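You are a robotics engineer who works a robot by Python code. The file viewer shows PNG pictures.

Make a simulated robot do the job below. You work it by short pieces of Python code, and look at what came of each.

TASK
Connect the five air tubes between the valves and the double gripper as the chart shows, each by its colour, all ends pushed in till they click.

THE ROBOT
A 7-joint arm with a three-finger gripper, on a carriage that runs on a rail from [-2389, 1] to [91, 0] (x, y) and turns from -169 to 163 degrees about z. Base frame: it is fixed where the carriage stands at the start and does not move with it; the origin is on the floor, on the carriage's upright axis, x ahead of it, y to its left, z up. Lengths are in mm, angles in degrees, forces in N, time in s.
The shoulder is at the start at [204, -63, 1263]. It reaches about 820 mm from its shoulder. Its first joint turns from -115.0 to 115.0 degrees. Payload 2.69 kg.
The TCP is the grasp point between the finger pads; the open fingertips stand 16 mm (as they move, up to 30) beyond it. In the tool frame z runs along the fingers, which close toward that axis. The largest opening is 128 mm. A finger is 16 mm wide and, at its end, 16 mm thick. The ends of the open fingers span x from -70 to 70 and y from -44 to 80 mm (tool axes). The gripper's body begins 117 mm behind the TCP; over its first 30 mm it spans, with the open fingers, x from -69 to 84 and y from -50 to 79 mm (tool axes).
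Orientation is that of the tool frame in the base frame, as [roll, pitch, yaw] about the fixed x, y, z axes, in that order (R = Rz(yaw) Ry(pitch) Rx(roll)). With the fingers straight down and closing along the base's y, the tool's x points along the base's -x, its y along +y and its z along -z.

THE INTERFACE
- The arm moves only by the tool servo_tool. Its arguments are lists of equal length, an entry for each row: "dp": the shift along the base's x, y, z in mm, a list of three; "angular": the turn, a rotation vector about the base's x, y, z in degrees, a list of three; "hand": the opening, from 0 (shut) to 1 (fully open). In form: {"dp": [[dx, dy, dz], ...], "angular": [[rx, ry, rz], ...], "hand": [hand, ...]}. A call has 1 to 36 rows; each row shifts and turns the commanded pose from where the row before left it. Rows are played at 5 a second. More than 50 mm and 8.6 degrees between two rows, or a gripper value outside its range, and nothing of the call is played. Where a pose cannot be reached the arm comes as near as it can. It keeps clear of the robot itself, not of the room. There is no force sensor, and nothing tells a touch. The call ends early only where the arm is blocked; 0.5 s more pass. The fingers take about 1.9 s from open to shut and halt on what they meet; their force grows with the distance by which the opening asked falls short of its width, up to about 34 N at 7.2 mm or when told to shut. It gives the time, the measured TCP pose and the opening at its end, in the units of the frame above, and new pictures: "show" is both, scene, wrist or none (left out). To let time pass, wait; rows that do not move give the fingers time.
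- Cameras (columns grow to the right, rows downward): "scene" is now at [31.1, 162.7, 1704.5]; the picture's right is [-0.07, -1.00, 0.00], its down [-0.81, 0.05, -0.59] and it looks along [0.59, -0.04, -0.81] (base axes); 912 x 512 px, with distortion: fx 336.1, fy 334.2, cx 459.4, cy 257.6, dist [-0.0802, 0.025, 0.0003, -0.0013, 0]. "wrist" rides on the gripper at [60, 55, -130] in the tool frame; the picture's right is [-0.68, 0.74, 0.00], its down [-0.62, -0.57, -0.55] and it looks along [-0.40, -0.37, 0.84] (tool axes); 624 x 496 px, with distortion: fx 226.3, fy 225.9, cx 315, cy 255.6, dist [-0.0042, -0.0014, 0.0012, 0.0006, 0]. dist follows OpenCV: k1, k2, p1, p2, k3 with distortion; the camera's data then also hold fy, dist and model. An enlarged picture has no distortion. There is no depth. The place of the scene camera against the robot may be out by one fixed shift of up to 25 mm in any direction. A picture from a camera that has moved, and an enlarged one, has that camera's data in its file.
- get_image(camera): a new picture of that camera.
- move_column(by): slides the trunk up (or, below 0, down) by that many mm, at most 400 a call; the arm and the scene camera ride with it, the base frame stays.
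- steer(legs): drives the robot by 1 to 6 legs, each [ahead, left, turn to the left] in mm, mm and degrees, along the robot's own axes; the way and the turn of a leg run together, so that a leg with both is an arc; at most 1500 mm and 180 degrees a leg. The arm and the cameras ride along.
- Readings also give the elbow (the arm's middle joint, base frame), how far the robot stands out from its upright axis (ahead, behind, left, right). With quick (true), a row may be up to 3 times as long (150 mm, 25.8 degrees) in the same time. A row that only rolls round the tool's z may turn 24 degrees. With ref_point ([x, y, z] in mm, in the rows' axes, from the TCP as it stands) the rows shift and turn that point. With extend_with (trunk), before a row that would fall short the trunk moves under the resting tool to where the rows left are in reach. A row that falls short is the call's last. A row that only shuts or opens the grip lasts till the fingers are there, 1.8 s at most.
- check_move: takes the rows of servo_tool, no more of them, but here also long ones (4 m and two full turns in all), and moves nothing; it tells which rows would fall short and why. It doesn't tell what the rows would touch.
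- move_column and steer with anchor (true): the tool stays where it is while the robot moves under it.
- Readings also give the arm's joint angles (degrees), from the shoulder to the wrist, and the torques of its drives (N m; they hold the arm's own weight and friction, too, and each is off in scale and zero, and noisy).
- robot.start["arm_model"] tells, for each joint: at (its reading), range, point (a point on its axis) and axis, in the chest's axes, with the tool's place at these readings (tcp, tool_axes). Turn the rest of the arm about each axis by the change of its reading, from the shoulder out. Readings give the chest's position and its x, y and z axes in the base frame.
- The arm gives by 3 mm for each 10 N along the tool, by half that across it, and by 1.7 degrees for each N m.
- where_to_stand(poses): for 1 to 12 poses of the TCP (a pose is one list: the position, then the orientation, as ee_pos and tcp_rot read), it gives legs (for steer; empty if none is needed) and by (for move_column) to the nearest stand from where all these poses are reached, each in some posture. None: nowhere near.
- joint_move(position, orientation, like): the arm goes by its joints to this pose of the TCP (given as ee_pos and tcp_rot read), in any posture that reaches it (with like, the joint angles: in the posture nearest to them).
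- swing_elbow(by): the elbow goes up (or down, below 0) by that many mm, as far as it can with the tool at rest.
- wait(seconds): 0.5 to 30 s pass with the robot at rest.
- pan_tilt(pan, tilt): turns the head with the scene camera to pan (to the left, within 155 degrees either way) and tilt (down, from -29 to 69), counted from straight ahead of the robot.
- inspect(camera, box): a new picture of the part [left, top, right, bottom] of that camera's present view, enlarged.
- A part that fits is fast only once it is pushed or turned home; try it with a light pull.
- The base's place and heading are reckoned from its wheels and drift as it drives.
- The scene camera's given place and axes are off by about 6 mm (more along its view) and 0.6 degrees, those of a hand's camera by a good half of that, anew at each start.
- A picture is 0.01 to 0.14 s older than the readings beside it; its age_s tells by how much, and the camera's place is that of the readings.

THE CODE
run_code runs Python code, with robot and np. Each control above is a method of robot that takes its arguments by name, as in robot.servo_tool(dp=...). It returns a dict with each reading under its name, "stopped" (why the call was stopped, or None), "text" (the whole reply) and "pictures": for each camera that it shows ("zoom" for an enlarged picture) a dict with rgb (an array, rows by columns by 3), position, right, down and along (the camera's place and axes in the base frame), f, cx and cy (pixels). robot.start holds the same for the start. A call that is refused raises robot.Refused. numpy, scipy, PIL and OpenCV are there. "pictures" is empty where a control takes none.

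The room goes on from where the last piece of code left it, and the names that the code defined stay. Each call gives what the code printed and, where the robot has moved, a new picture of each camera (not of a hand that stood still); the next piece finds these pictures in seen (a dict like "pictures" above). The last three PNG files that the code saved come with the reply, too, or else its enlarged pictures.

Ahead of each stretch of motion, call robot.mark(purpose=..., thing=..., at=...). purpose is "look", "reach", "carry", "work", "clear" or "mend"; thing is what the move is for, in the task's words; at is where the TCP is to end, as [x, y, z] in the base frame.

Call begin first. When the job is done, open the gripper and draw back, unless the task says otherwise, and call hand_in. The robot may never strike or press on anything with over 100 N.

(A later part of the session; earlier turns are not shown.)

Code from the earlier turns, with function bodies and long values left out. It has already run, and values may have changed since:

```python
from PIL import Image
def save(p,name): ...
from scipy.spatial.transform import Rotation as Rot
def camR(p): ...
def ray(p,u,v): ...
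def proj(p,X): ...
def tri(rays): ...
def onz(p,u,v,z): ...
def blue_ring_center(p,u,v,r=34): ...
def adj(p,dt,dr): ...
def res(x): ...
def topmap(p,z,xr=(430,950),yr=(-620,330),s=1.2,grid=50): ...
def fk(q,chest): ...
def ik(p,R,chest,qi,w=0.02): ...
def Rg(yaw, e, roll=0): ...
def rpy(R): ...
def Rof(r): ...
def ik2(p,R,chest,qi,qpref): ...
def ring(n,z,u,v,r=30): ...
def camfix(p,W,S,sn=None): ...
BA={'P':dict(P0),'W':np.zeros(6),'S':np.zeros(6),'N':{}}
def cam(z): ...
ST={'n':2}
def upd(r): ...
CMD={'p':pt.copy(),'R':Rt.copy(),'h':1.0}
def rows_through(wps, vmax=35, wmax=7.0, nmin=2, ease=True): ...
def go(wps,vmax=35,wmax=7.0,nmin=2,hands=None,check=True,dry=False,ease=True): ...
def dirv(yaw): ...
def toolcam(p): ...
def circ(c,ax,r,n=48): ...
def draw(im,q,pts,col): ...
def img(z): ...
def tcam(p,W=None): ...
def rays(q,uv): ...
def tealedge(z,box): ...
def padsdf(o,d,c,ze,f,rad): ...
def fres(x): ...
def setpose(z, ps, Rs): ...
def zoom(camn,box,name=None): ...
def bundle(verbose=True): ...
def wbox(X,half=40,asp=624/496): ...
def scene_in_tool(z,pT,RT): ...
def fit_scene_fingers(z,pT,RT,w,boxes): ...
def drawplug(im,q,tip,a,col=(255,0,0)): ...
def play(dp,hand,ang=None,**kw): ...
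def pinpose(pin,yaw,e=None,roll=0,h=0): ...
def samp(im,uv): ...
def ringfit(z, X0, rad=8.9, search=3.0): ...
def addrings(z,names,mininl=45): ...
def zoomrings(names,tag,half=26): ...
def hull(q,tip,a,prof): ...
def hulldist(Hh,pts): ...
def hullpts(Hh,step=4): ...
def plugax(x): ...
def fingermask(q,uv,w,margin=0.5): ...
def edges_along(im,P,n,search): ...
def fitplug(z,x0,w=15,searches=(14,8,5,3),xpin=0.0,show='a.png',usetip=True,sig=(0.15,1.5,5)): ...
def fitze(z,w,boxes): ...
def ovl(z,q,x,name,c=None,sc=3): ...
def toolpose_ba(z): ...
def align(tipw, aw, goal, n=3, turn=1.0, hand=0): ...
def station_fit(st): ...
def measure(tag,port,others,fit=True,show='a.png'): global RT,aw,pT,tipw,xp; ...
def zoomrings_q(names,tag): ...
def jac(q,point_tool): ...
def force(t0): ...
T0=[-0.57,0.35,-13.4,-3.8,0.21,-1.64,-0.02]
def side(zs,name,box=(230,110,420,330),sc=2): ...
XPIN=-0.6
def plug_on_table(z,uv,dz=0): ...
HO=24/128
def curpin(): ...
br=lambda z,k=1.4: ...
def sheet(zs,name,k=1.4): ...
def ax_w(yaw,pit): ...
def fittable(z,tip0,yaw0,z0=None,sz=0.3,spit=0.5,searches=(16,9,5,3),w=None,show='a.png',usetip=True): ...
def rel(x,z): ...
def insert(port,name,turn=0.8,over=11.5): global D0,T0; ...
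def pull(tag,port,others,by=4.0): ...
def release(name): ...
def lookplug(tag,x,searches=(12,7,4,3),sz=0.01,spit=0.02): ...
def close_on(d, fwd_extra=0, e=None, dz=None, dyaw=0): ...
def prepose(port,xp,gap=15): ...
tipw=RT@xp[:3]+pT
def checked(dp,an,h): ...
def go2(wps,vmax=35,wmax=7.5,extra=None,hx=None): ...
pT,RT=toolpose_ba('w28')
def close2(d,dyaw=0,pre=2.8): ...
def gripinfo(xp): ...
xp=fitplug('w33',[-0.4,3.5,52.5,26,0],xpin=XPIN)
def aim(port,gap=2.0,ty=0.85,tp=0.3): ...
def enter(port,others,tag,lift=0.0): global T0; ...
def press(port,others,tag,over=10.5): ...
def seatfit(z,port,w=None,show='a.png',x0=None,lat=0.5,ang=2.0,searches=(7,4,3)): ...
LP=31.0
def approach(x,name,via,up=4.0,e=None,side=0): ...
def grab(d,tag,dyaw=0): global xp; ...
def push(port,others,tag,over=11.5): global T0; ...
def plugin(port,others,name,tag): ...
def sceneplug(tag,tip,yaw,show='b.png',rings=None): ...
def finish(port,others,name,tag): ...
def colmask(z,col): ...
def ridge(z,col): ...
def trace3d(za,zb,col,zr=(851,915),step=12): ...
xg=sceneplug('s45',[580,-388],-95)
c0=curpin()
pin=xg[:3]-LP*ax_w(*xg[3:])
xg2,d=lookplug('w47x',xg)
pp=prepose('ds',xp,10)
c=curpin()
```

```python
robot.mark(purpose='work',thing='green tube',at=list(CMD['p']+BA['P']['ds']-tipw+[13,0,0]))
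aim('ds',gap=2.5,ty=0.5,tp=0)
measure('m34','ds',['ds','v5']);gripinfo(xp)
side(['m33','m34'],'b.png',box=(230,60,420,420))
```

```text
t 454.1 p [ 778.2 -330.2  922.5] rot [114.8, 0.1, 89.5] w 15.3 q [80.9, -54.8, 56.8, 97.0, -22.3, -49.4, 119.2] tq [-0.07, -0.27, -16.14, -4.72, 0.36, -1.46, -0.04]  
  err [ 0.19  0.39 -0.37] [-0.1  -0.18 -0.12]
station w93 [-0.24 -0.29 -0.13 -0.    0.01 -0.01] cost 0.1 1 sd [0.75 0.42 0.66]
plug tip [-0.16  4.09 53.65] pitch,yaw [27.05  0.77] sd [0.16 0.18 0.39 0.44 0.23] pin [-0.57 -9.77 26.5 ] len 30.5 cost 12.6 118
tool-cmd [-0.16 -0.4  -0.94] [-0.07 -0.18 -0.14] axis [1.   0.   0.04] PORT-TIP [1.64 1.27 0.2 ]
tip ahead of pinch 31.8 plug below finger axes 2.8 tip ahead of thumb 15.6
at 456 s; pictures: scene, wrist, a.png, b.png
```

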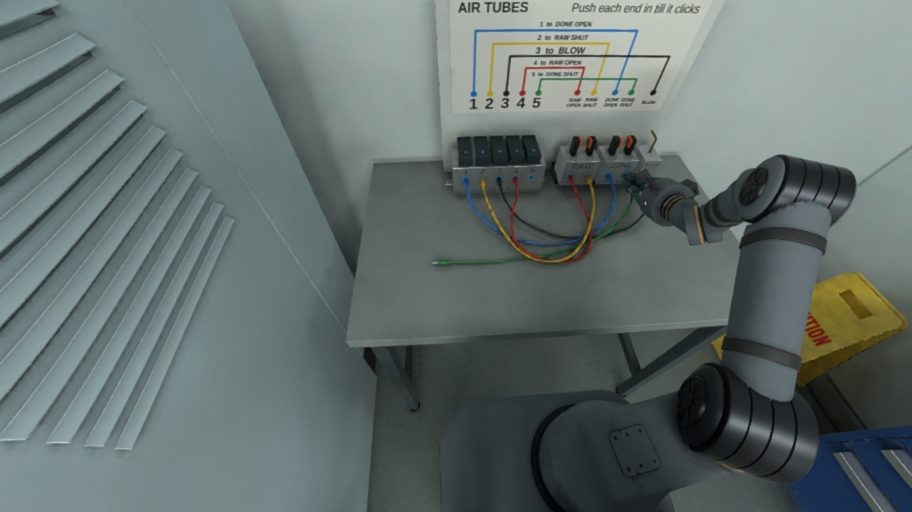

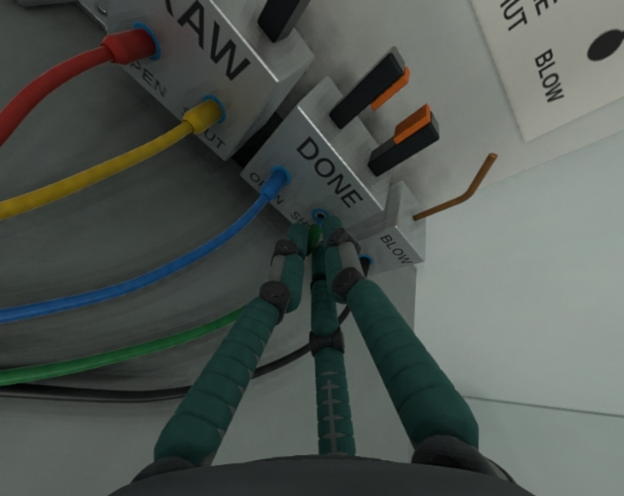

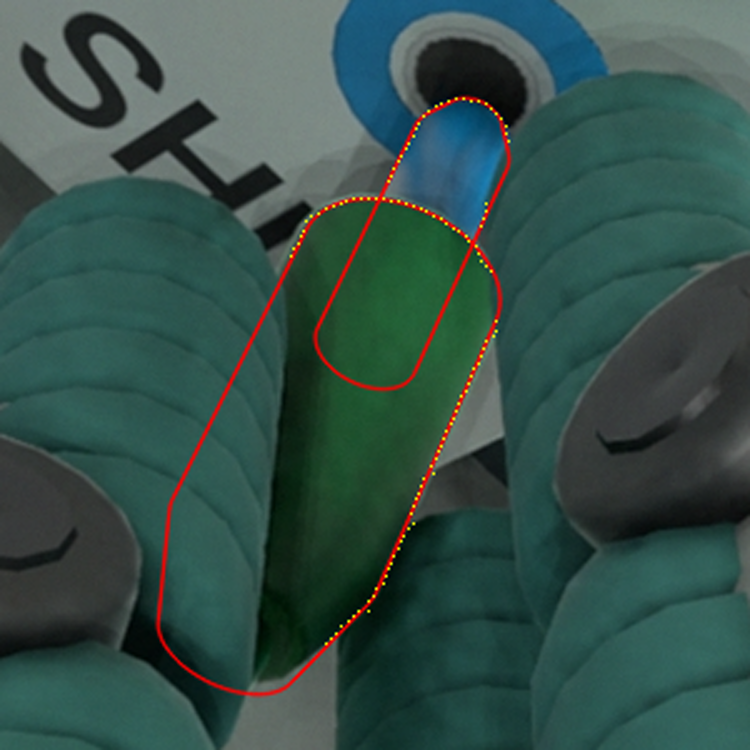

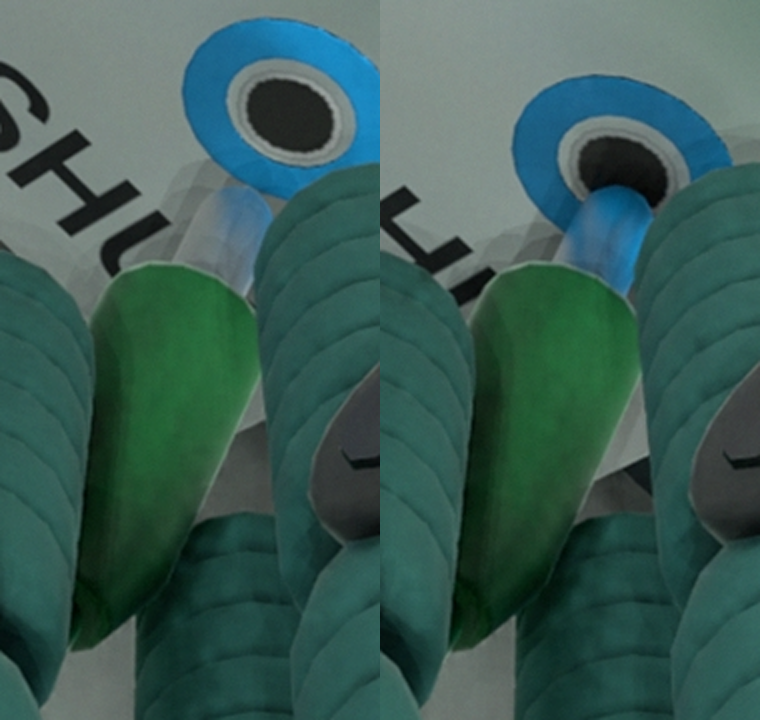

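```python
F=enter('ds',['v5'],'m35',lift=1.2)
P=BA['P']['ds'];dep=(tipw-P)[0]
x=seatfit('m35','ds',w=15,searches=(7,4,3),show='b.png',x0=np.r_[P+[dep,0,0],0,0])
pr=RT@np.array([-0.57,-9.77,26.5])+pT-P;print('pinch rel hole',pr,'depth',dep)
tags=['m34','m35']
if dep>4.5 and abs(F[0])<10:
    lz=np.clip(-pr[2],-1,1.5)+0.6; ly=np.clip(-pr[1],-1,1)
    play([[4,ly,lz*0.6],[4.5,0,lz*0.4],[4.5,0,0],[3.5,0,0],[2,0,0]],[0]*5);force(T0)
    measure('m36','ds',['v5'],fit=None);tags.append('m36')
    x=seatfit('m36','ds',w=15,searches=(7,4,3),show='b.png',x0=np.r_[P+[(tipw-P)[0],0,0],0,0])
    print('pinch rel hole',RT@np.array([-0.57,-9.77,26.5])+pT-P)
side(tags,'a.png',box=(230,110,420,420))
```

```text
t 459.3 p [ 786.7 -329.9  923.9] rot [115.1, 0.0, 89.6] w 15.3 q [79.6, -53.8, 56.8, 95.6, -23.7, -47.6, 119.9] tq [-1.12, 0.64, -16.06, -6.09, 0.54, -1.43, 0.03]  
  err [-1.45 -0.58 -0.37] [ 0.    0.12 -0.02]
force by the hand [ 7.39 -2.62 -2.64] resid [-0.36  0.53 -0.09  0.15 -0.37 -0.1   0.08] chest [84.6, -0.1, 1105.9] [87.7, 1.6, 0.1]
station w94 [0. 0. 0. 0. 0. 0.] cost 0.0 0 sd [1. 1. 1.]
tool-cmd [-2.14  0.06 -1.42] [-0.03  0.11 -0.08] axis [1.   0.01 0.03] PORT-TIP [-6.42 -0.53 -0.45]
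m35 ds tip-port [ 6.77  0.27 -0.14] yaw,pit [-0.56  0.23] cost 6.7 119
pinch rel hole [-24.05   0.36  -0.58] depth 6.4211530063084865
t 462.3 p [ 794.2 -329.8  925.1] rot [116.2, 0.0, 89.7] w 15.3 q [77.4, -51.6, 57.1, 93.4, -27.0, -44.5, 121.8] tq [-4.88, -0.29, -19.14, -13.28, 1.96, -2.86, 0.01]  
  err [-12.45  -0.12  -0.35] [0.01 1.22 0.08]
force by the hand [31.29 -8.24 -5.12] resid [-0.05  0.23  0.1  -0.11 -0.51 -0.25  0.09] chest [82.3, 1.1, 1105.3] [87.1, -0.5, 0.2]
station w95 [0. 0. 0. 0. 0. 0.] cost 0.0 0 sd [1. 1. 1.]
tool-cmd [-13.27  -0.14  -0.91] [0.11 1.2  0.06] axis [1.   0.01 0.02] PORT-TIP [-13.42  -0.14  -1.19]
m36 ds tip-port [14.56  0.1  -0.02] yaw,pit [ 0.79 -0.48] cost 6.5 123
pinch rel hole [-17.07  -0.11   0.73]
at 464 s; pictures: scene, wrist, b.png, a.png
```

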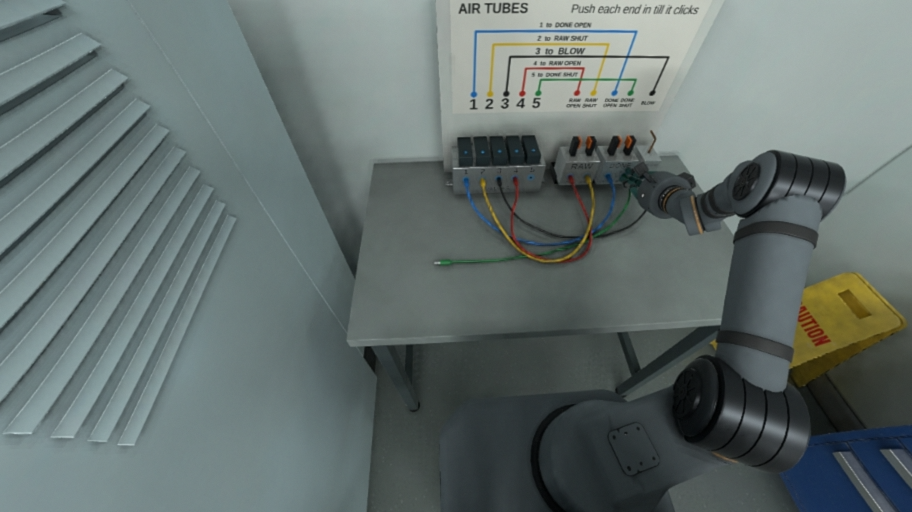

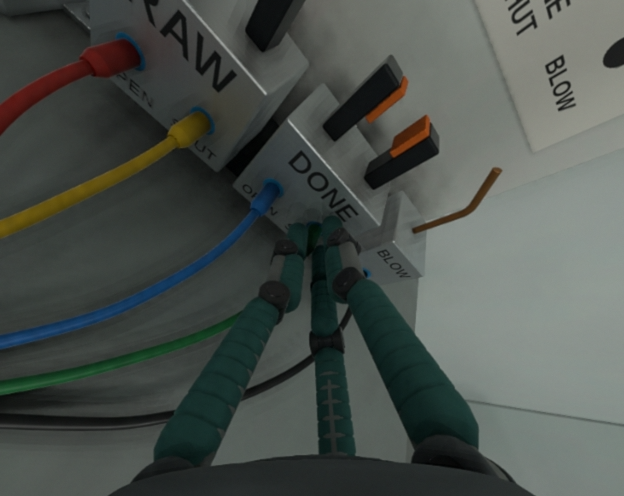

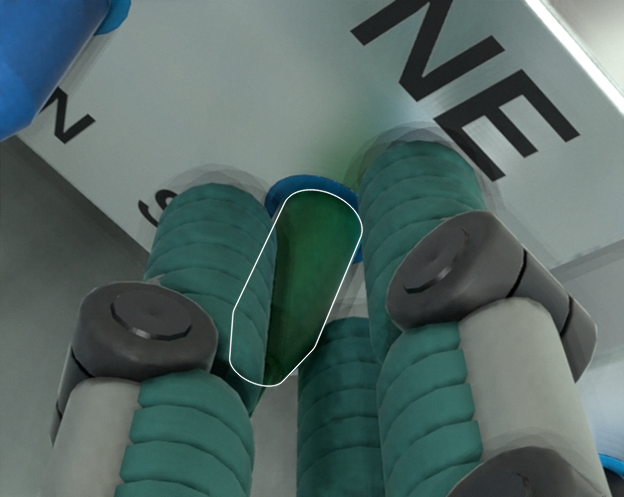

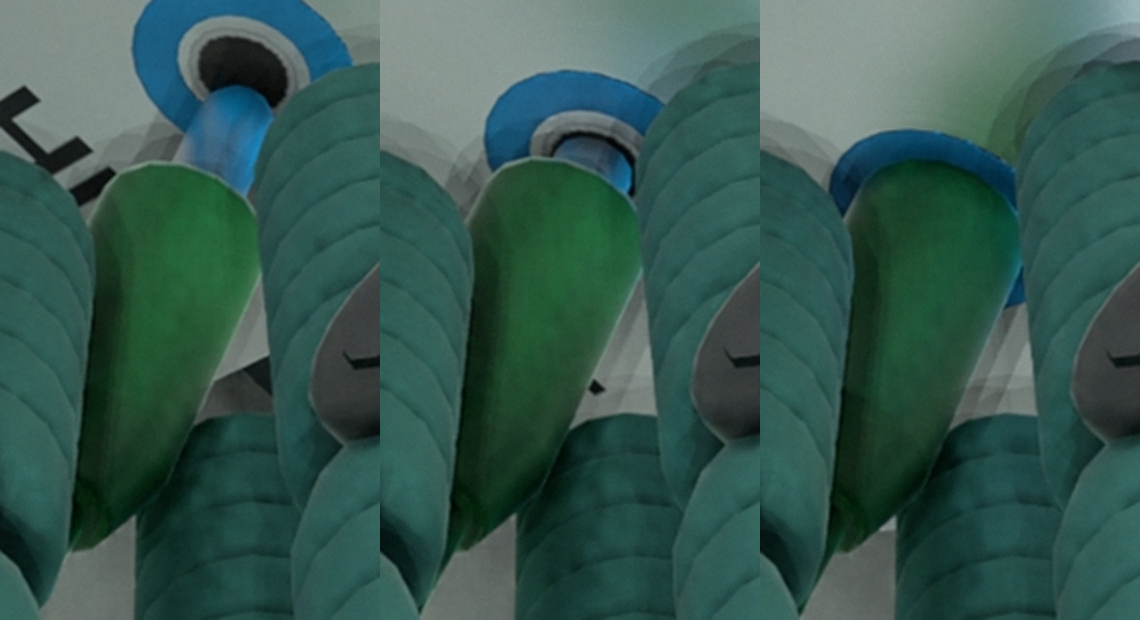

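```python
pull('m37','ds',['v5'],by=5.0)
x=seatfit('m37','ds',w=15,searches=(5,3,3),show=None)
side(['m36','m37'],'a.png',box=(230,110,420,420))
zoom('scene',[370,150,770,330],'s48');Image.fromarray(topmap(cam('s48'),855)).save('map.png')
xl=sceneplug('s49',[592,203],86);print(xl)
```

```text
t 466.3 p [ 793.8 -329.5  924.9] rot [115.0, 0.2, 89.4] w 15.3 q [78.7, -53.0, 56.9, 95.0, -23.7, -47.3, 119.9] tq [2.0, 0.34, -16.15, -3.53, 0.13, -1.5, 0.05]  
  err [ 5.42  0.18 -0.55] [-0.2   0.02 -0.22]
force by the hand [-7.3   0.8   2.33] resid [ 0.2  -0.17  0.15 -0.14 -0.03 -0.2   0.09] chest [87.6, -0.1, 1105.3] [82.9, 2.6, 0.3]
station w96 [0. 0. 0. 0. 0. 0.] cost 0.0 0 sd [1. 1. 1.]
tool-cmd [ 4.37  0.13 -1.1 ] [-0.14 -0.06 -0.12] axis [1.   0.   0.04] PORT-TIP [-13.22  -0.17  -2.12]
m37 ds tip-port [13.6  -0.37  0.11] yaw,pit [-0.21 -0.35] cost 12.7 125
s49 tip [587.28 209.17 856.47] yaw,pit [89.08 -0.  ] cost 47.1 158
[587.28 209.17 856.47  89.08  -0.  ]
at 471 s; pictures: scene, wrist, a.png, map.png, b.png
```

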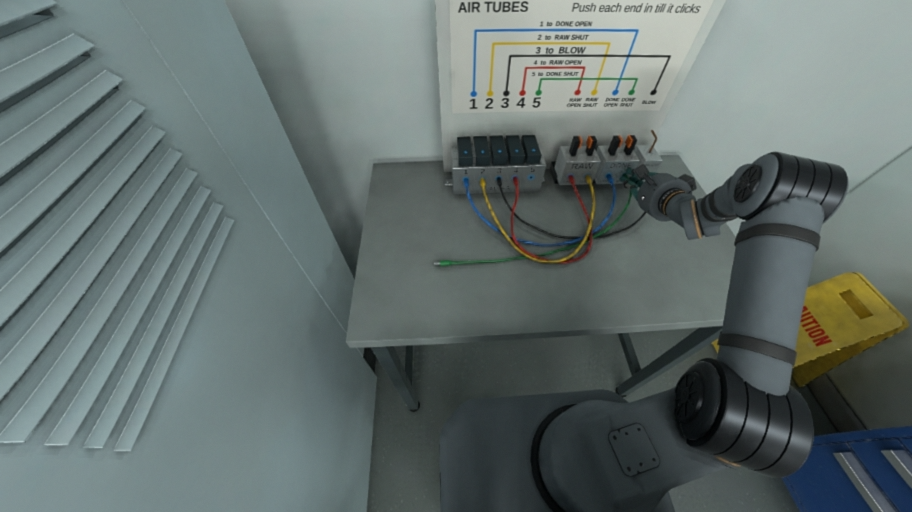

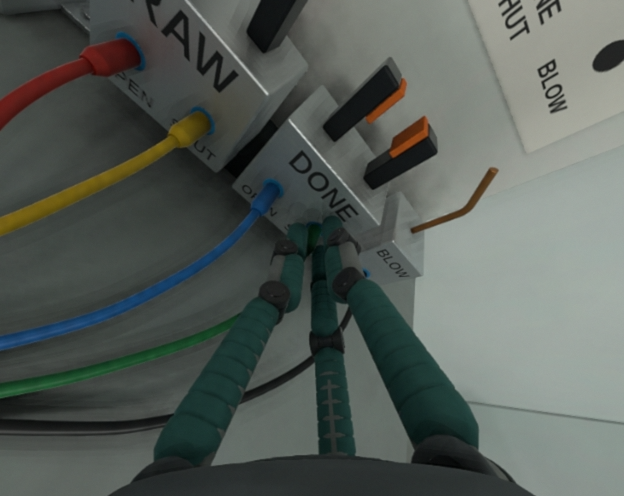

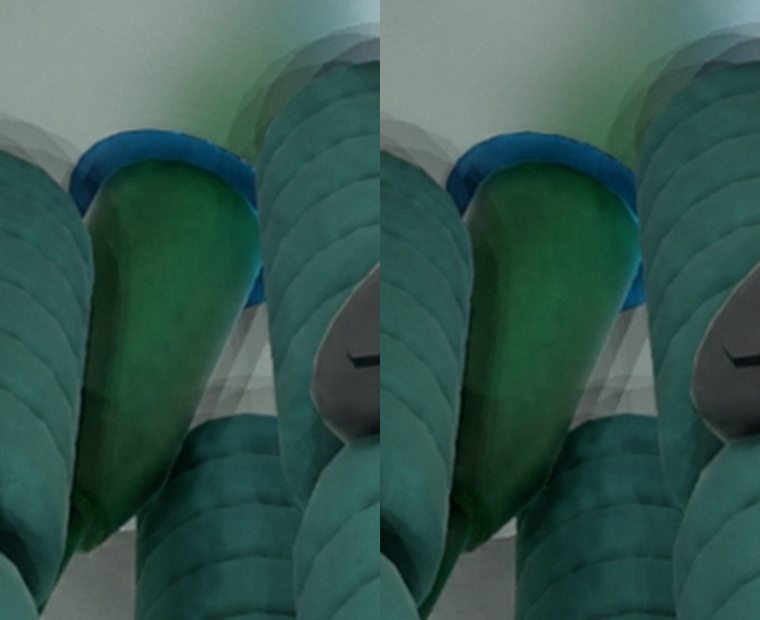

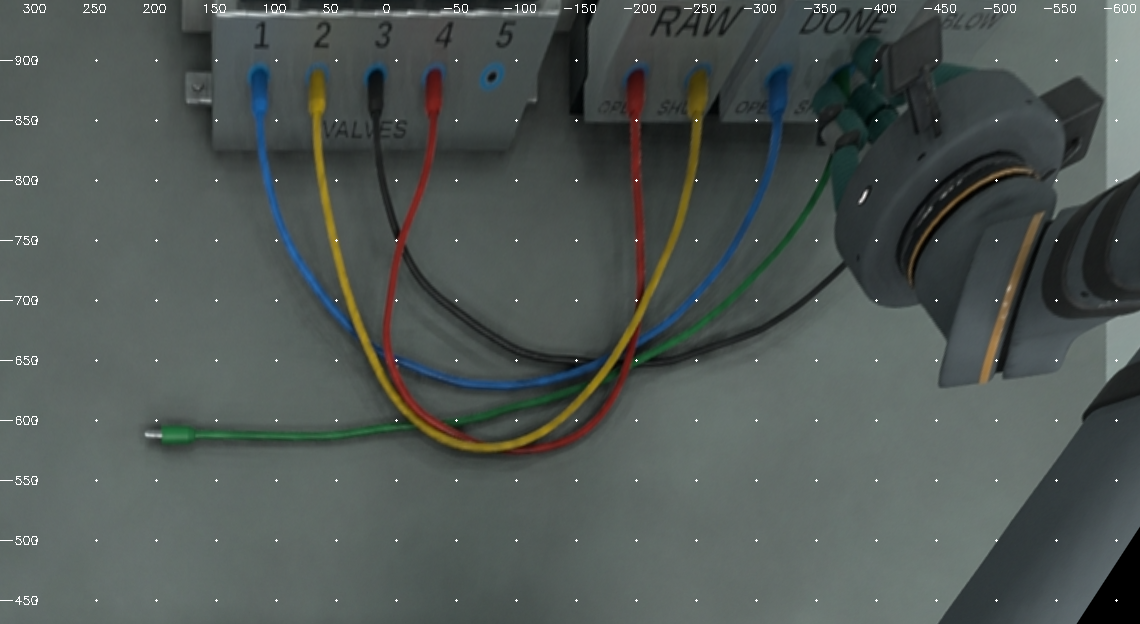

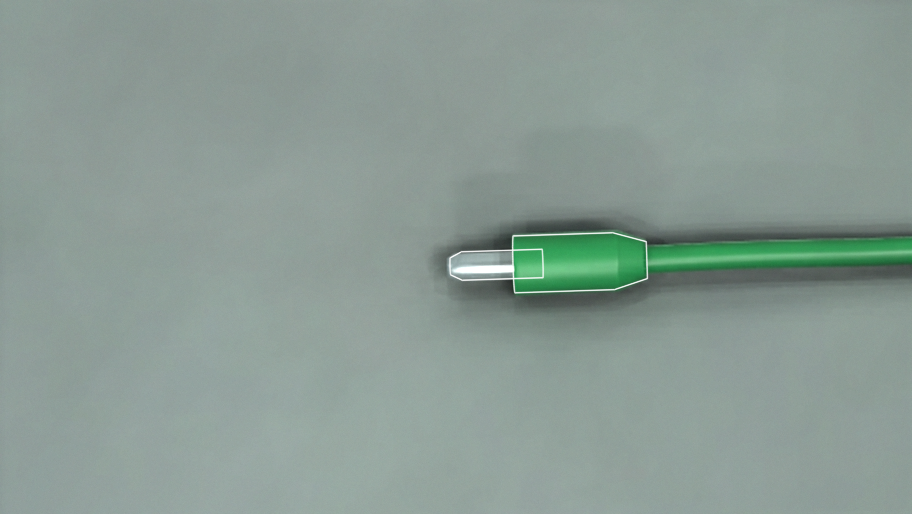

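```python
pinL=xl[:3]-LP*ax_w(*xl[3:]);print(pinL)
def chk(wps):
    p=CMD['p'];R=CMD['R'];dp=[];an=[]
    for w in wps:
        dp.append(w[0]-p);an.append(np.degrees(Rot.from_matrix(w[1]@R.T).as_rotvec()));p,R=w[0],w[1]
    print(robot.check_move(dp=np.array(dp).tolist(),angular=np.array(an).tolist(),hand=[HO]*len(dp))['text'])
via=[(curpin()+[-24,0,34],0),([730,-200,975],22),([650,20,965],62),([597,140,915],86)]
carry=[(pinL+[-4,-2,25],89),([540,135,890],84),([520,60,915],68),([550,-15,960],44),([680,-58,958],14),([755,-61,918],1)]
chk([pinpose(p,y) for p,y in via+[(pinL,89)]+carry])
print(ST['r']['text'])
```

```text
[586.79 178.18 856.47]
every row is in reach
time_s: 466.3
ee_pos: [793.8, -329.5, 924.9]
tcp_rot: [115.0, 0.2, 89.4]
gripper_width: 15.3
joint angles: [78.7, -53.0, 56.9, 95.0, -23.7, -47.3, 119.9]
joint torques: [2.0, 0.34, -16.15, -3.53, 0.13, -1.5, 0.05]
elbow: [413.1, -264.6, 1233.5]
joints allow a turn about the tool's z of: [50.0, -310.0]
trunk travel left (down, up): [-724.0, 266.0]
robot x, y, heading: [82.9, 2.6, 0.3]
stands out: [742.0, 2685.0, 221.0, 399.0]
chest position: [87.6, -0.1, 1105.3]
chest axes: [[1.0, 0.0023, -0.0012], [-0.0023, 1.0, 0.0003], [0.0012, -0.0003, 1.0]]
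head pan, tilt: [-3.8, 54.0]
at 473 s; pictures: scene, wrist
```

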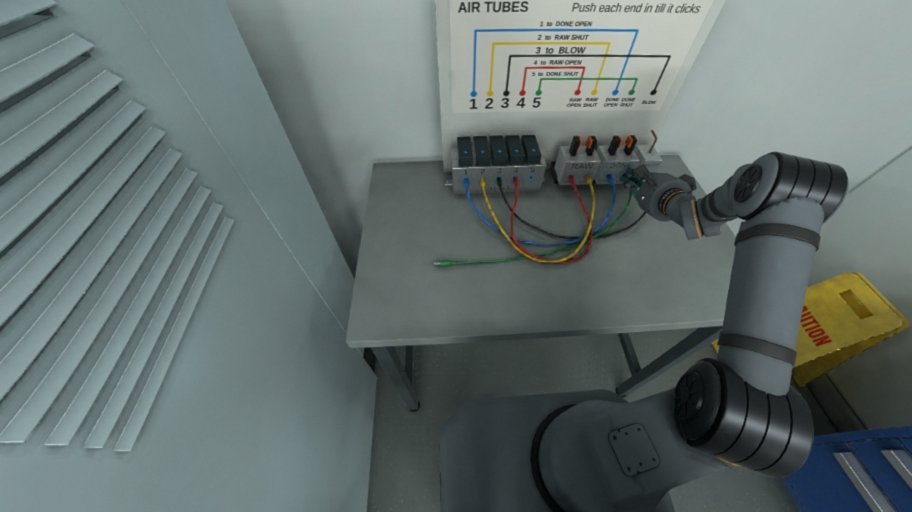

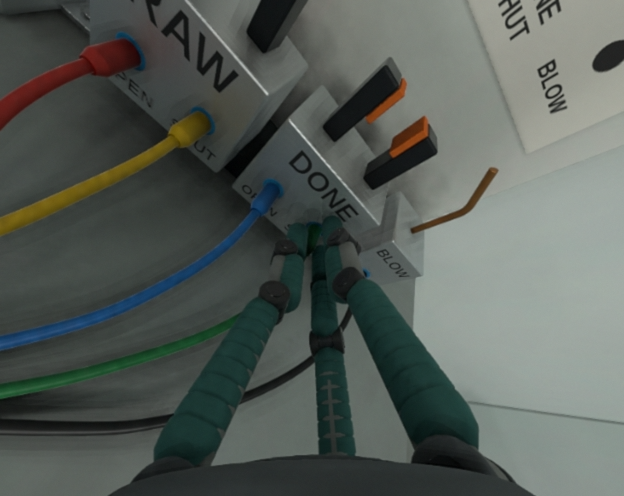

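```python
release('green tube')
approach(xl,'green tube',via=[(curpin()+[-24,0,34],0),([730,-200,975],22),([650,20,965],62),([597,140,915],86)],up=4)
xl2,d=lookplug('w49x',xl)
print(xl2,d)
```

```text
t 474.4 p [ 787.  -329.9  926. ] rot [114.8, 0.1, 89.6] w 24.5 q [79.3, -53.4, 56.8, 95.7, -23.4, -48.1, 119.8] tq [-0.42, 0.6, -15.71, -5.4, 0.26, -1.35, 0.03]  
  err [-1.38 -0.22  0.55] [-0.1  -0.18 -0.02]
t 478.4 p [587.8 159.1 880.1] rot [113.8, -0.1, 178.9] w 24.5 q [62.9, -69.4, 62.4, 101.8, -67.8, -77.0, 129.1] tq [0.43, -0.4, -14.3, -2.18, 0.52, -1.23, -0.03]  
  err [ 1.32 -0.27  0.41] [ 0.2   0.1  -0.18]
w49x tip [587.82 208.33 856.47] yaw,pit [91.28  0.  ] cost 18.4 143
pinch point from hand pin: fwd -0.6 left -1.1 up -3.4 dyaw 2.2 tool-cmd [ 0.59 -0.26 -0.65]
[587.82 208.33 856.47  91.28   0.  ] [ 1.13 -0.65 -3.41]
at 478 s; pictures: scene, wrist, a.png
```

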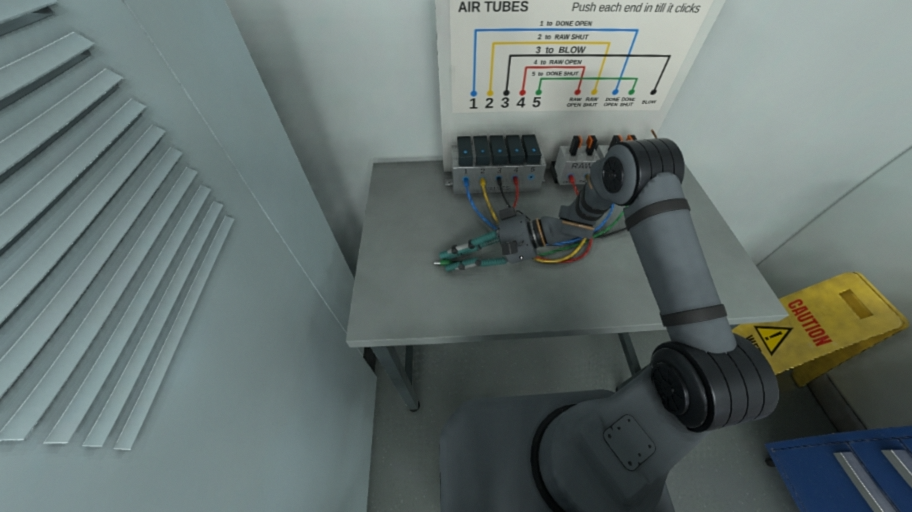

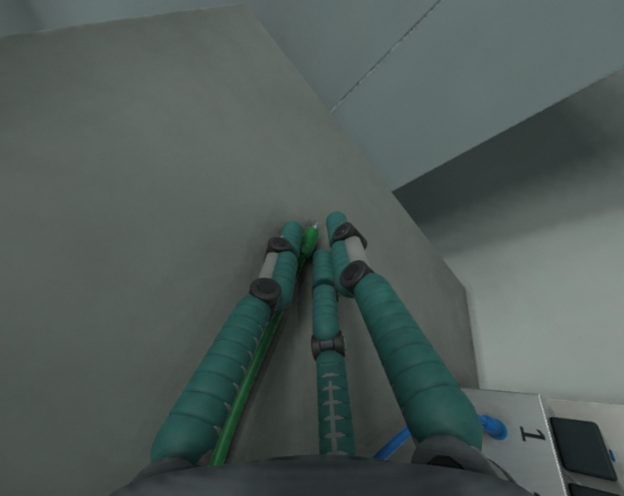

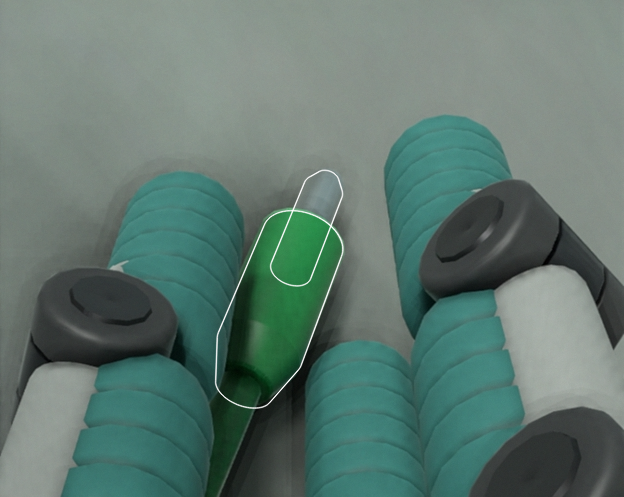

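```python
grab(d,'w50x',2.0)
```

```text
t 484.4 p [589.6 158.5 876.3] rot [113.8, 0.2, -178.8] w 15.4 q [61.3, -67.3, 63.5, 99.3, -70.7, -77.7, 130.5] tq [0.09, 0.45, -11.5, -1.74, -0.08, 0.16, -0.06]  
  err [ 1.33 -0.22  2.82] [ 0.2  -0.2   0.12]
plug tip [-0.36  2.96 54.04] pitch,yaw [24.17  0.45] sd [0.16 0.18 0.39 0.45 0.25] pin [-0.59 -9.4  26.5 ] len 30.2 cost 18.4 124
tip ahead of pinch 31.8 plug below finger axes 2.4 tip ahead of thumb 16.8
at 485 s; pictures: scene, wrist, b.png
```

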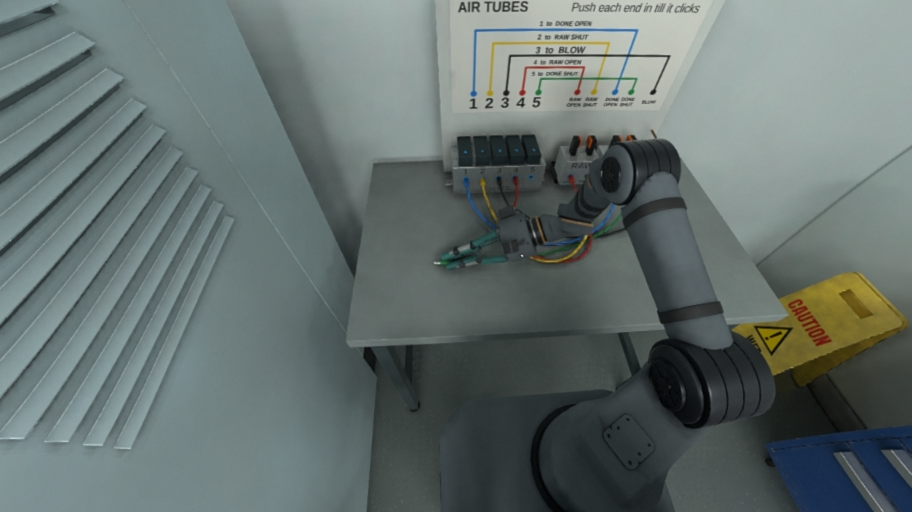

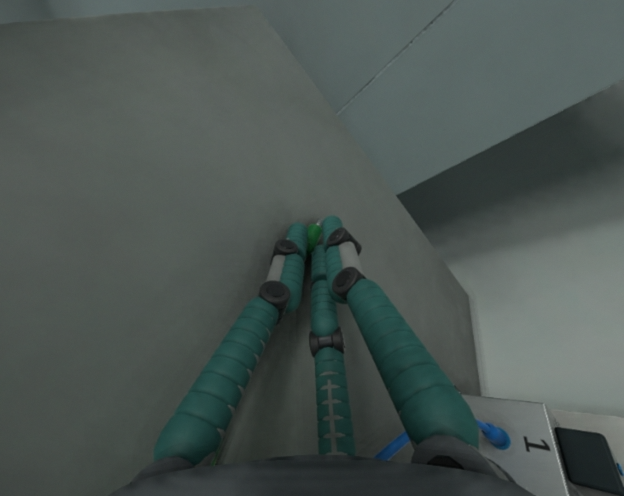

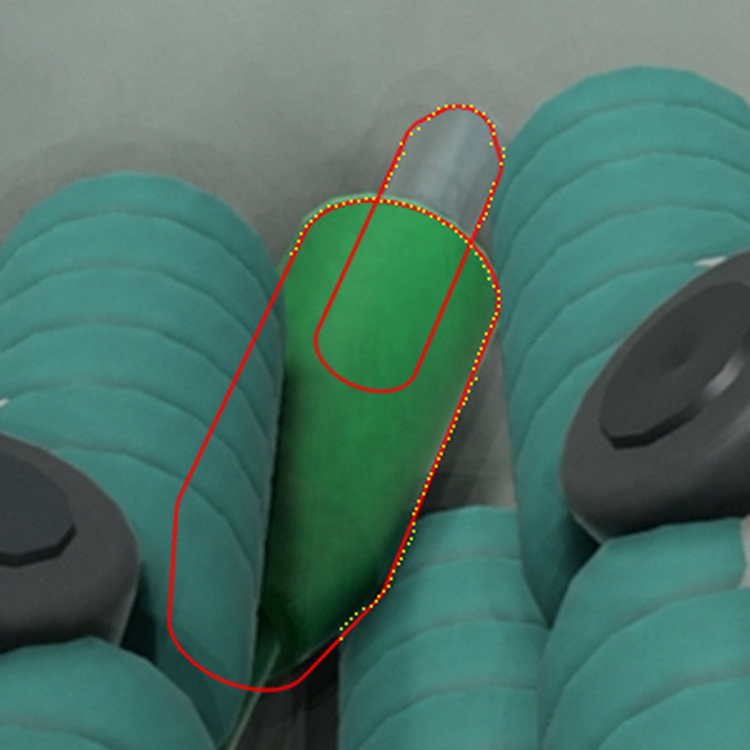

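```python
pp=prepose('v5',xp,10)
robot.mark(purpose='carry',thing='green tube',at=list(pp[0]))
c=curpin()
go2([pinpose(c+[-4,-3,27],91),pinpose([540,135,892],84),pinpose([520,60,915],68),pinpose([550,-15,958],44)],vmax=32)
zoom('scene',[370,150,770,330],'s50');Image.fromarray(topmap(cam('s50'),855)).save('map.png')
zoom('wrist',[262,192,366,275],'w51x');x_=fitplug('w51x',xp,w=ST['r']['gripper_width'],xpin=XPIN,show='b.png');gripinfo(x_)
```

```text
t 488.8 p [537.1 -28.6 976.8] rot [114.0, -0.2, 134.0] w 15.4 q [99.1, -86.4, 35.5, 142.5, -36.0, -76.6, 113.5] tq [-0.09, -0.11, -10.13, -2.16, 0.09, -1.67, -0.05]  
  err [ 0.63 -0.53 -0.41] [ 0.14  0.14 -0.  ]
plug tip [-0.1   3.48 54.09] pitch,yaw [26.13  0.86] sd [0.16 0.18 0.39 0.43 0.23] pin [ -0.56 -10.05  26.5 ] len 30.7 cost 15.4 130
tip ahead of pinch 32.0 plug below finger axes 3.1 tip ahead of thumb 16.2
at 491 s; pictures: scene, wrist, map.png, b.png
```

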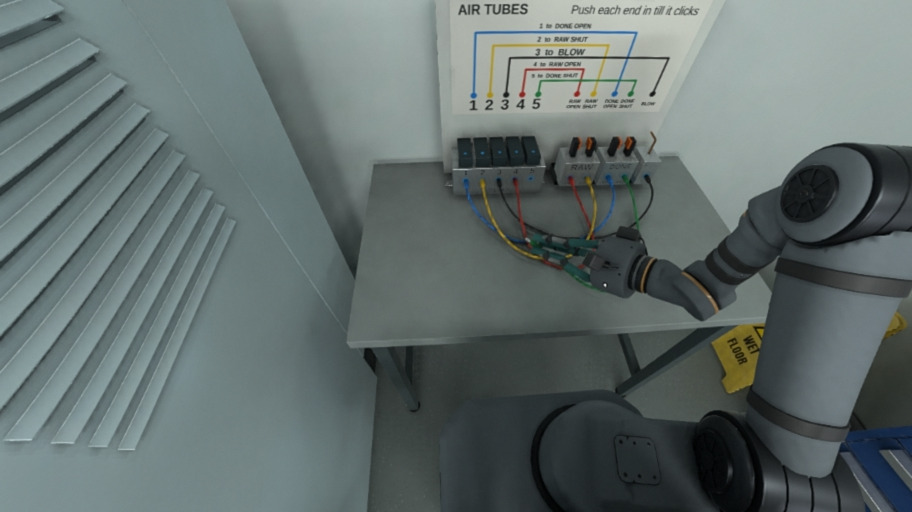

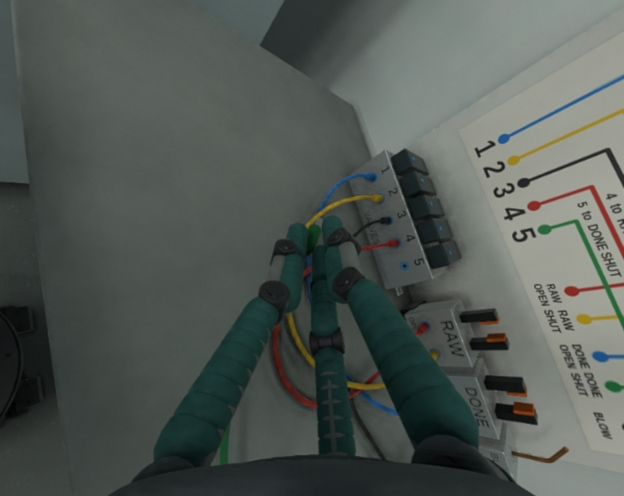

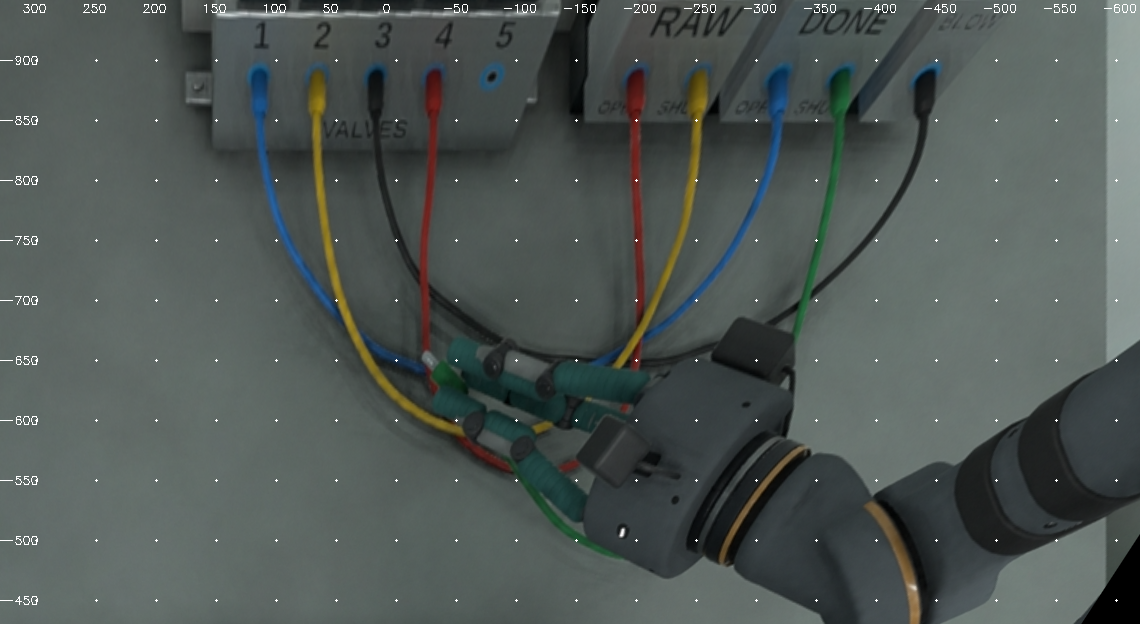

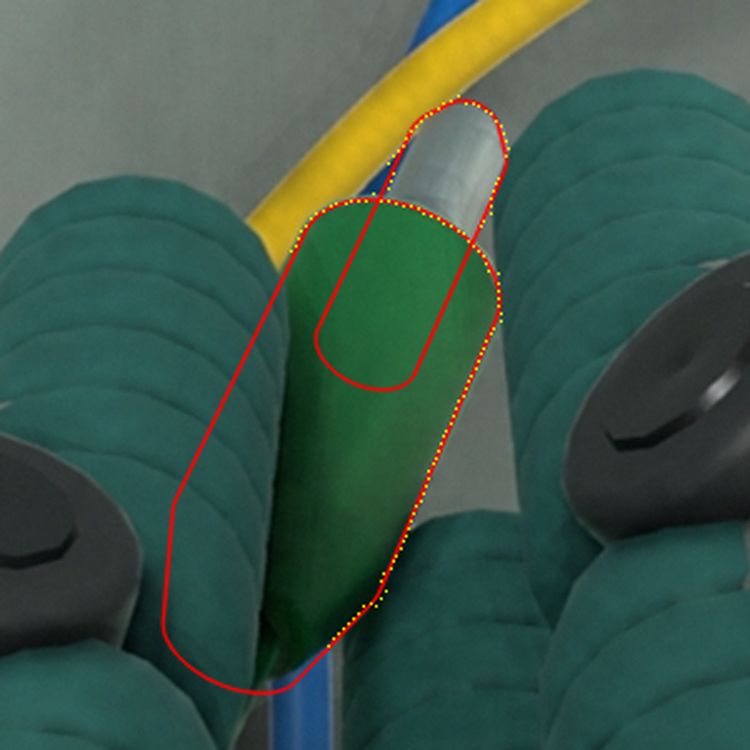

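```python
xp=x_.copy();xp[3]=26.6
pp=prepose('v5',xp,10)
robot.mark(purpose='carry',thing='green tube',at=list(pp[0]))
go2([pinpose([680,-58,955],14),pinpose([755,-61,916],1),pp],vmax=35)
measure('m38','v5',['v5']);gripinfo(xp)
zoom('scene',[370,150,770,330],'s51');Image.fromarray(topmap(cam('s51'),855)).save('map.png')
```

```text
t 494.2 p [771.7 -61.8 923.2] rot [116.5, -0.2, 90.1] w 15.4 q [76.4, -91.1, 50.8, 111.4, 32.5, -54.1, 98.4] tq [0.25, -0.28, -14.49, -4.07, -0.12, -1.79, 0.05]  
  err [ 1.92 -0.58 -1.32] [ 0.2 -0.1  0.1]
station w101 [-0.54 -0.32 -0.49 -0.    0.02 -0.01] cost 0.3 1 sd [0.75 0.41 0.66]
plug tip [-0.16  3.67 53.95] pitch,yaw [26.32  0.76] sd [0.16 0.18 0.39 0.45 0.23] pin [-0.57 -9.91 26.5 ] len 30.6 cost 11.6 128
tool-cmd [ 0.42 -1.43 -1.93] [ 0.18 -0.1   0.13] axis [ 1.    0.02 -0.  ] PORT-TIP [9.59 1.31 1.62]
tip ahead of pinch 31.9 plug below finger axes 2.9 tip ahead of thumb 16.0
at 498 s; pictures: scene, wrist, a.png, map.png
```

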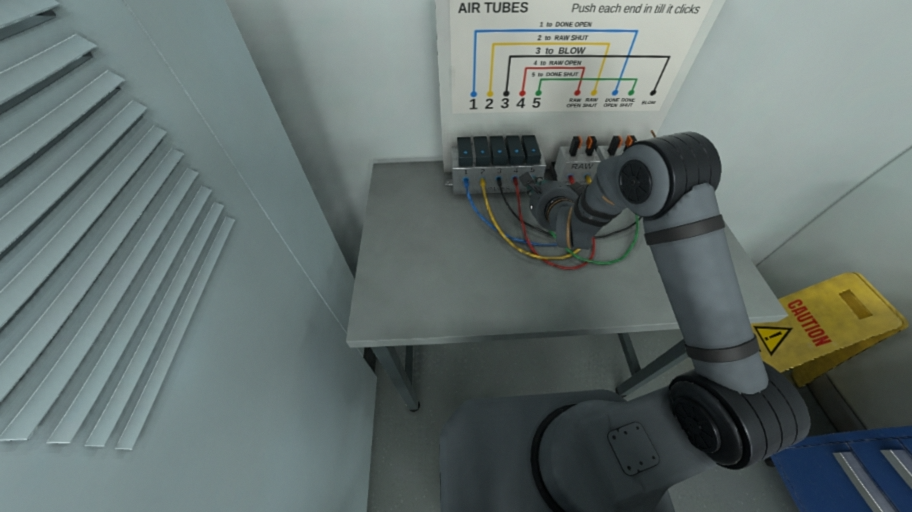

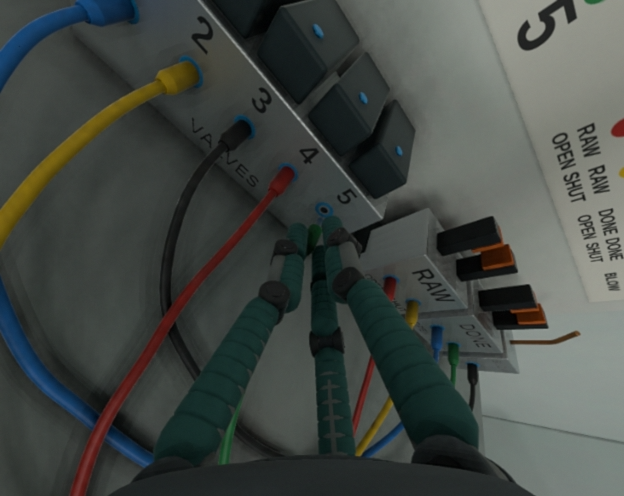

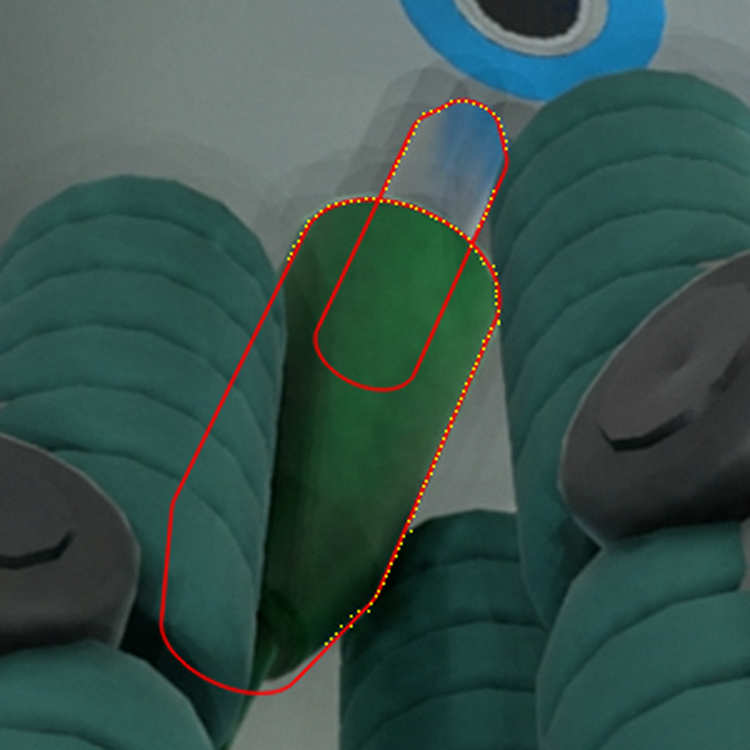

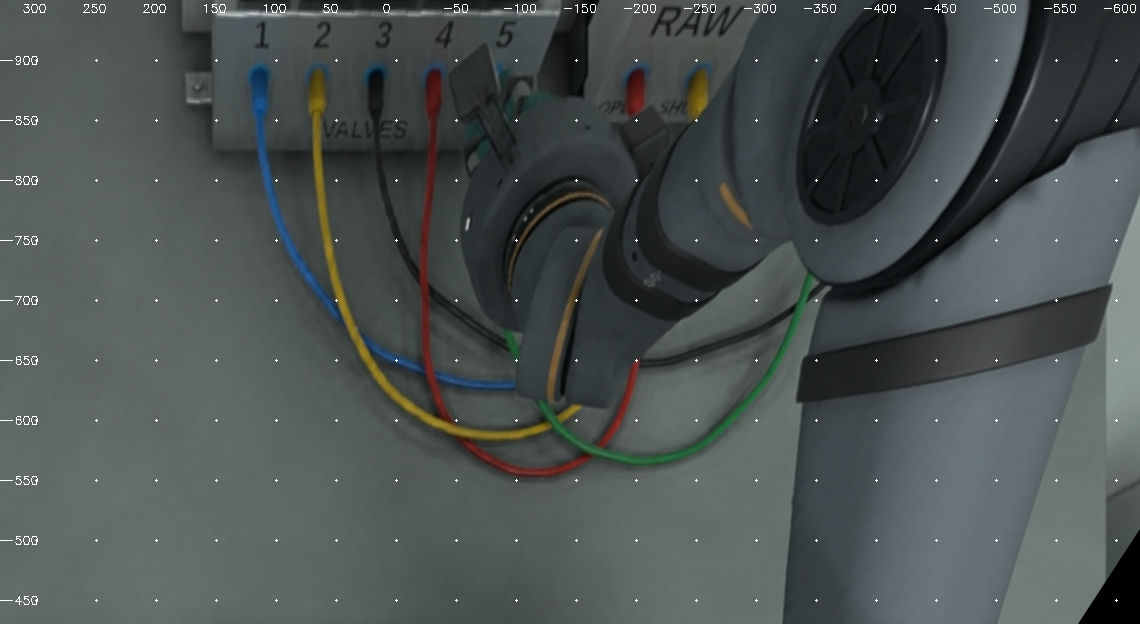

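```python
robot.mark(purpose='work',thing='green tube',at=list(CMD['p']+BA['P']['v5']-tipw+[13,0,0]))
aim('v5',gap=2.8,ty=0.7,tp=0)
measure('m39','v5',['v5']);gripinfo(xp)
side(['m38','m39'],'b.png',box=(230,60,420,420))
```

```text
t 499.0 p [776.5 -60.3 925.9] rot [116.5, -0.2, 89.1] w 15.4 q [75.0, -90.5, 50.6, 110.5, 34.7, -52.9, 96.9] tq [-0.39, 0.38, -14.69, -4.1, -0.16, -1.69, -0.04]  
  err [-0.07 -0.94 -0.24] [ 0.2  -0.1  -0.27]
station w102 [ 0.04  0.09 -0.    0.   -0.    0.  ] cost 0.0 1 sd [0.73 0.42 0.68]
plug tip [-0.25  3.67 54.15] pitch,yaw [26.54  0.67] sd [0.16 0.18 0.38 0.45 0.23] pin [ -0.61 -10.14  26.5 ] len 30.9 cost 11.2 126
tool-cmd [-0.85 -1.48 -0.8 ] [ 0.23 -0.07 -0.31] axis [ 1. -0.  0.] PORT-TIP [ 3.91  0.51 -1.02]
tip ahead of pinch 32.1 plug below finger axes 3.1 tip ahead of thumb 16.1
at 501 s; pictures: scene, wrist, a.png, b.png
```

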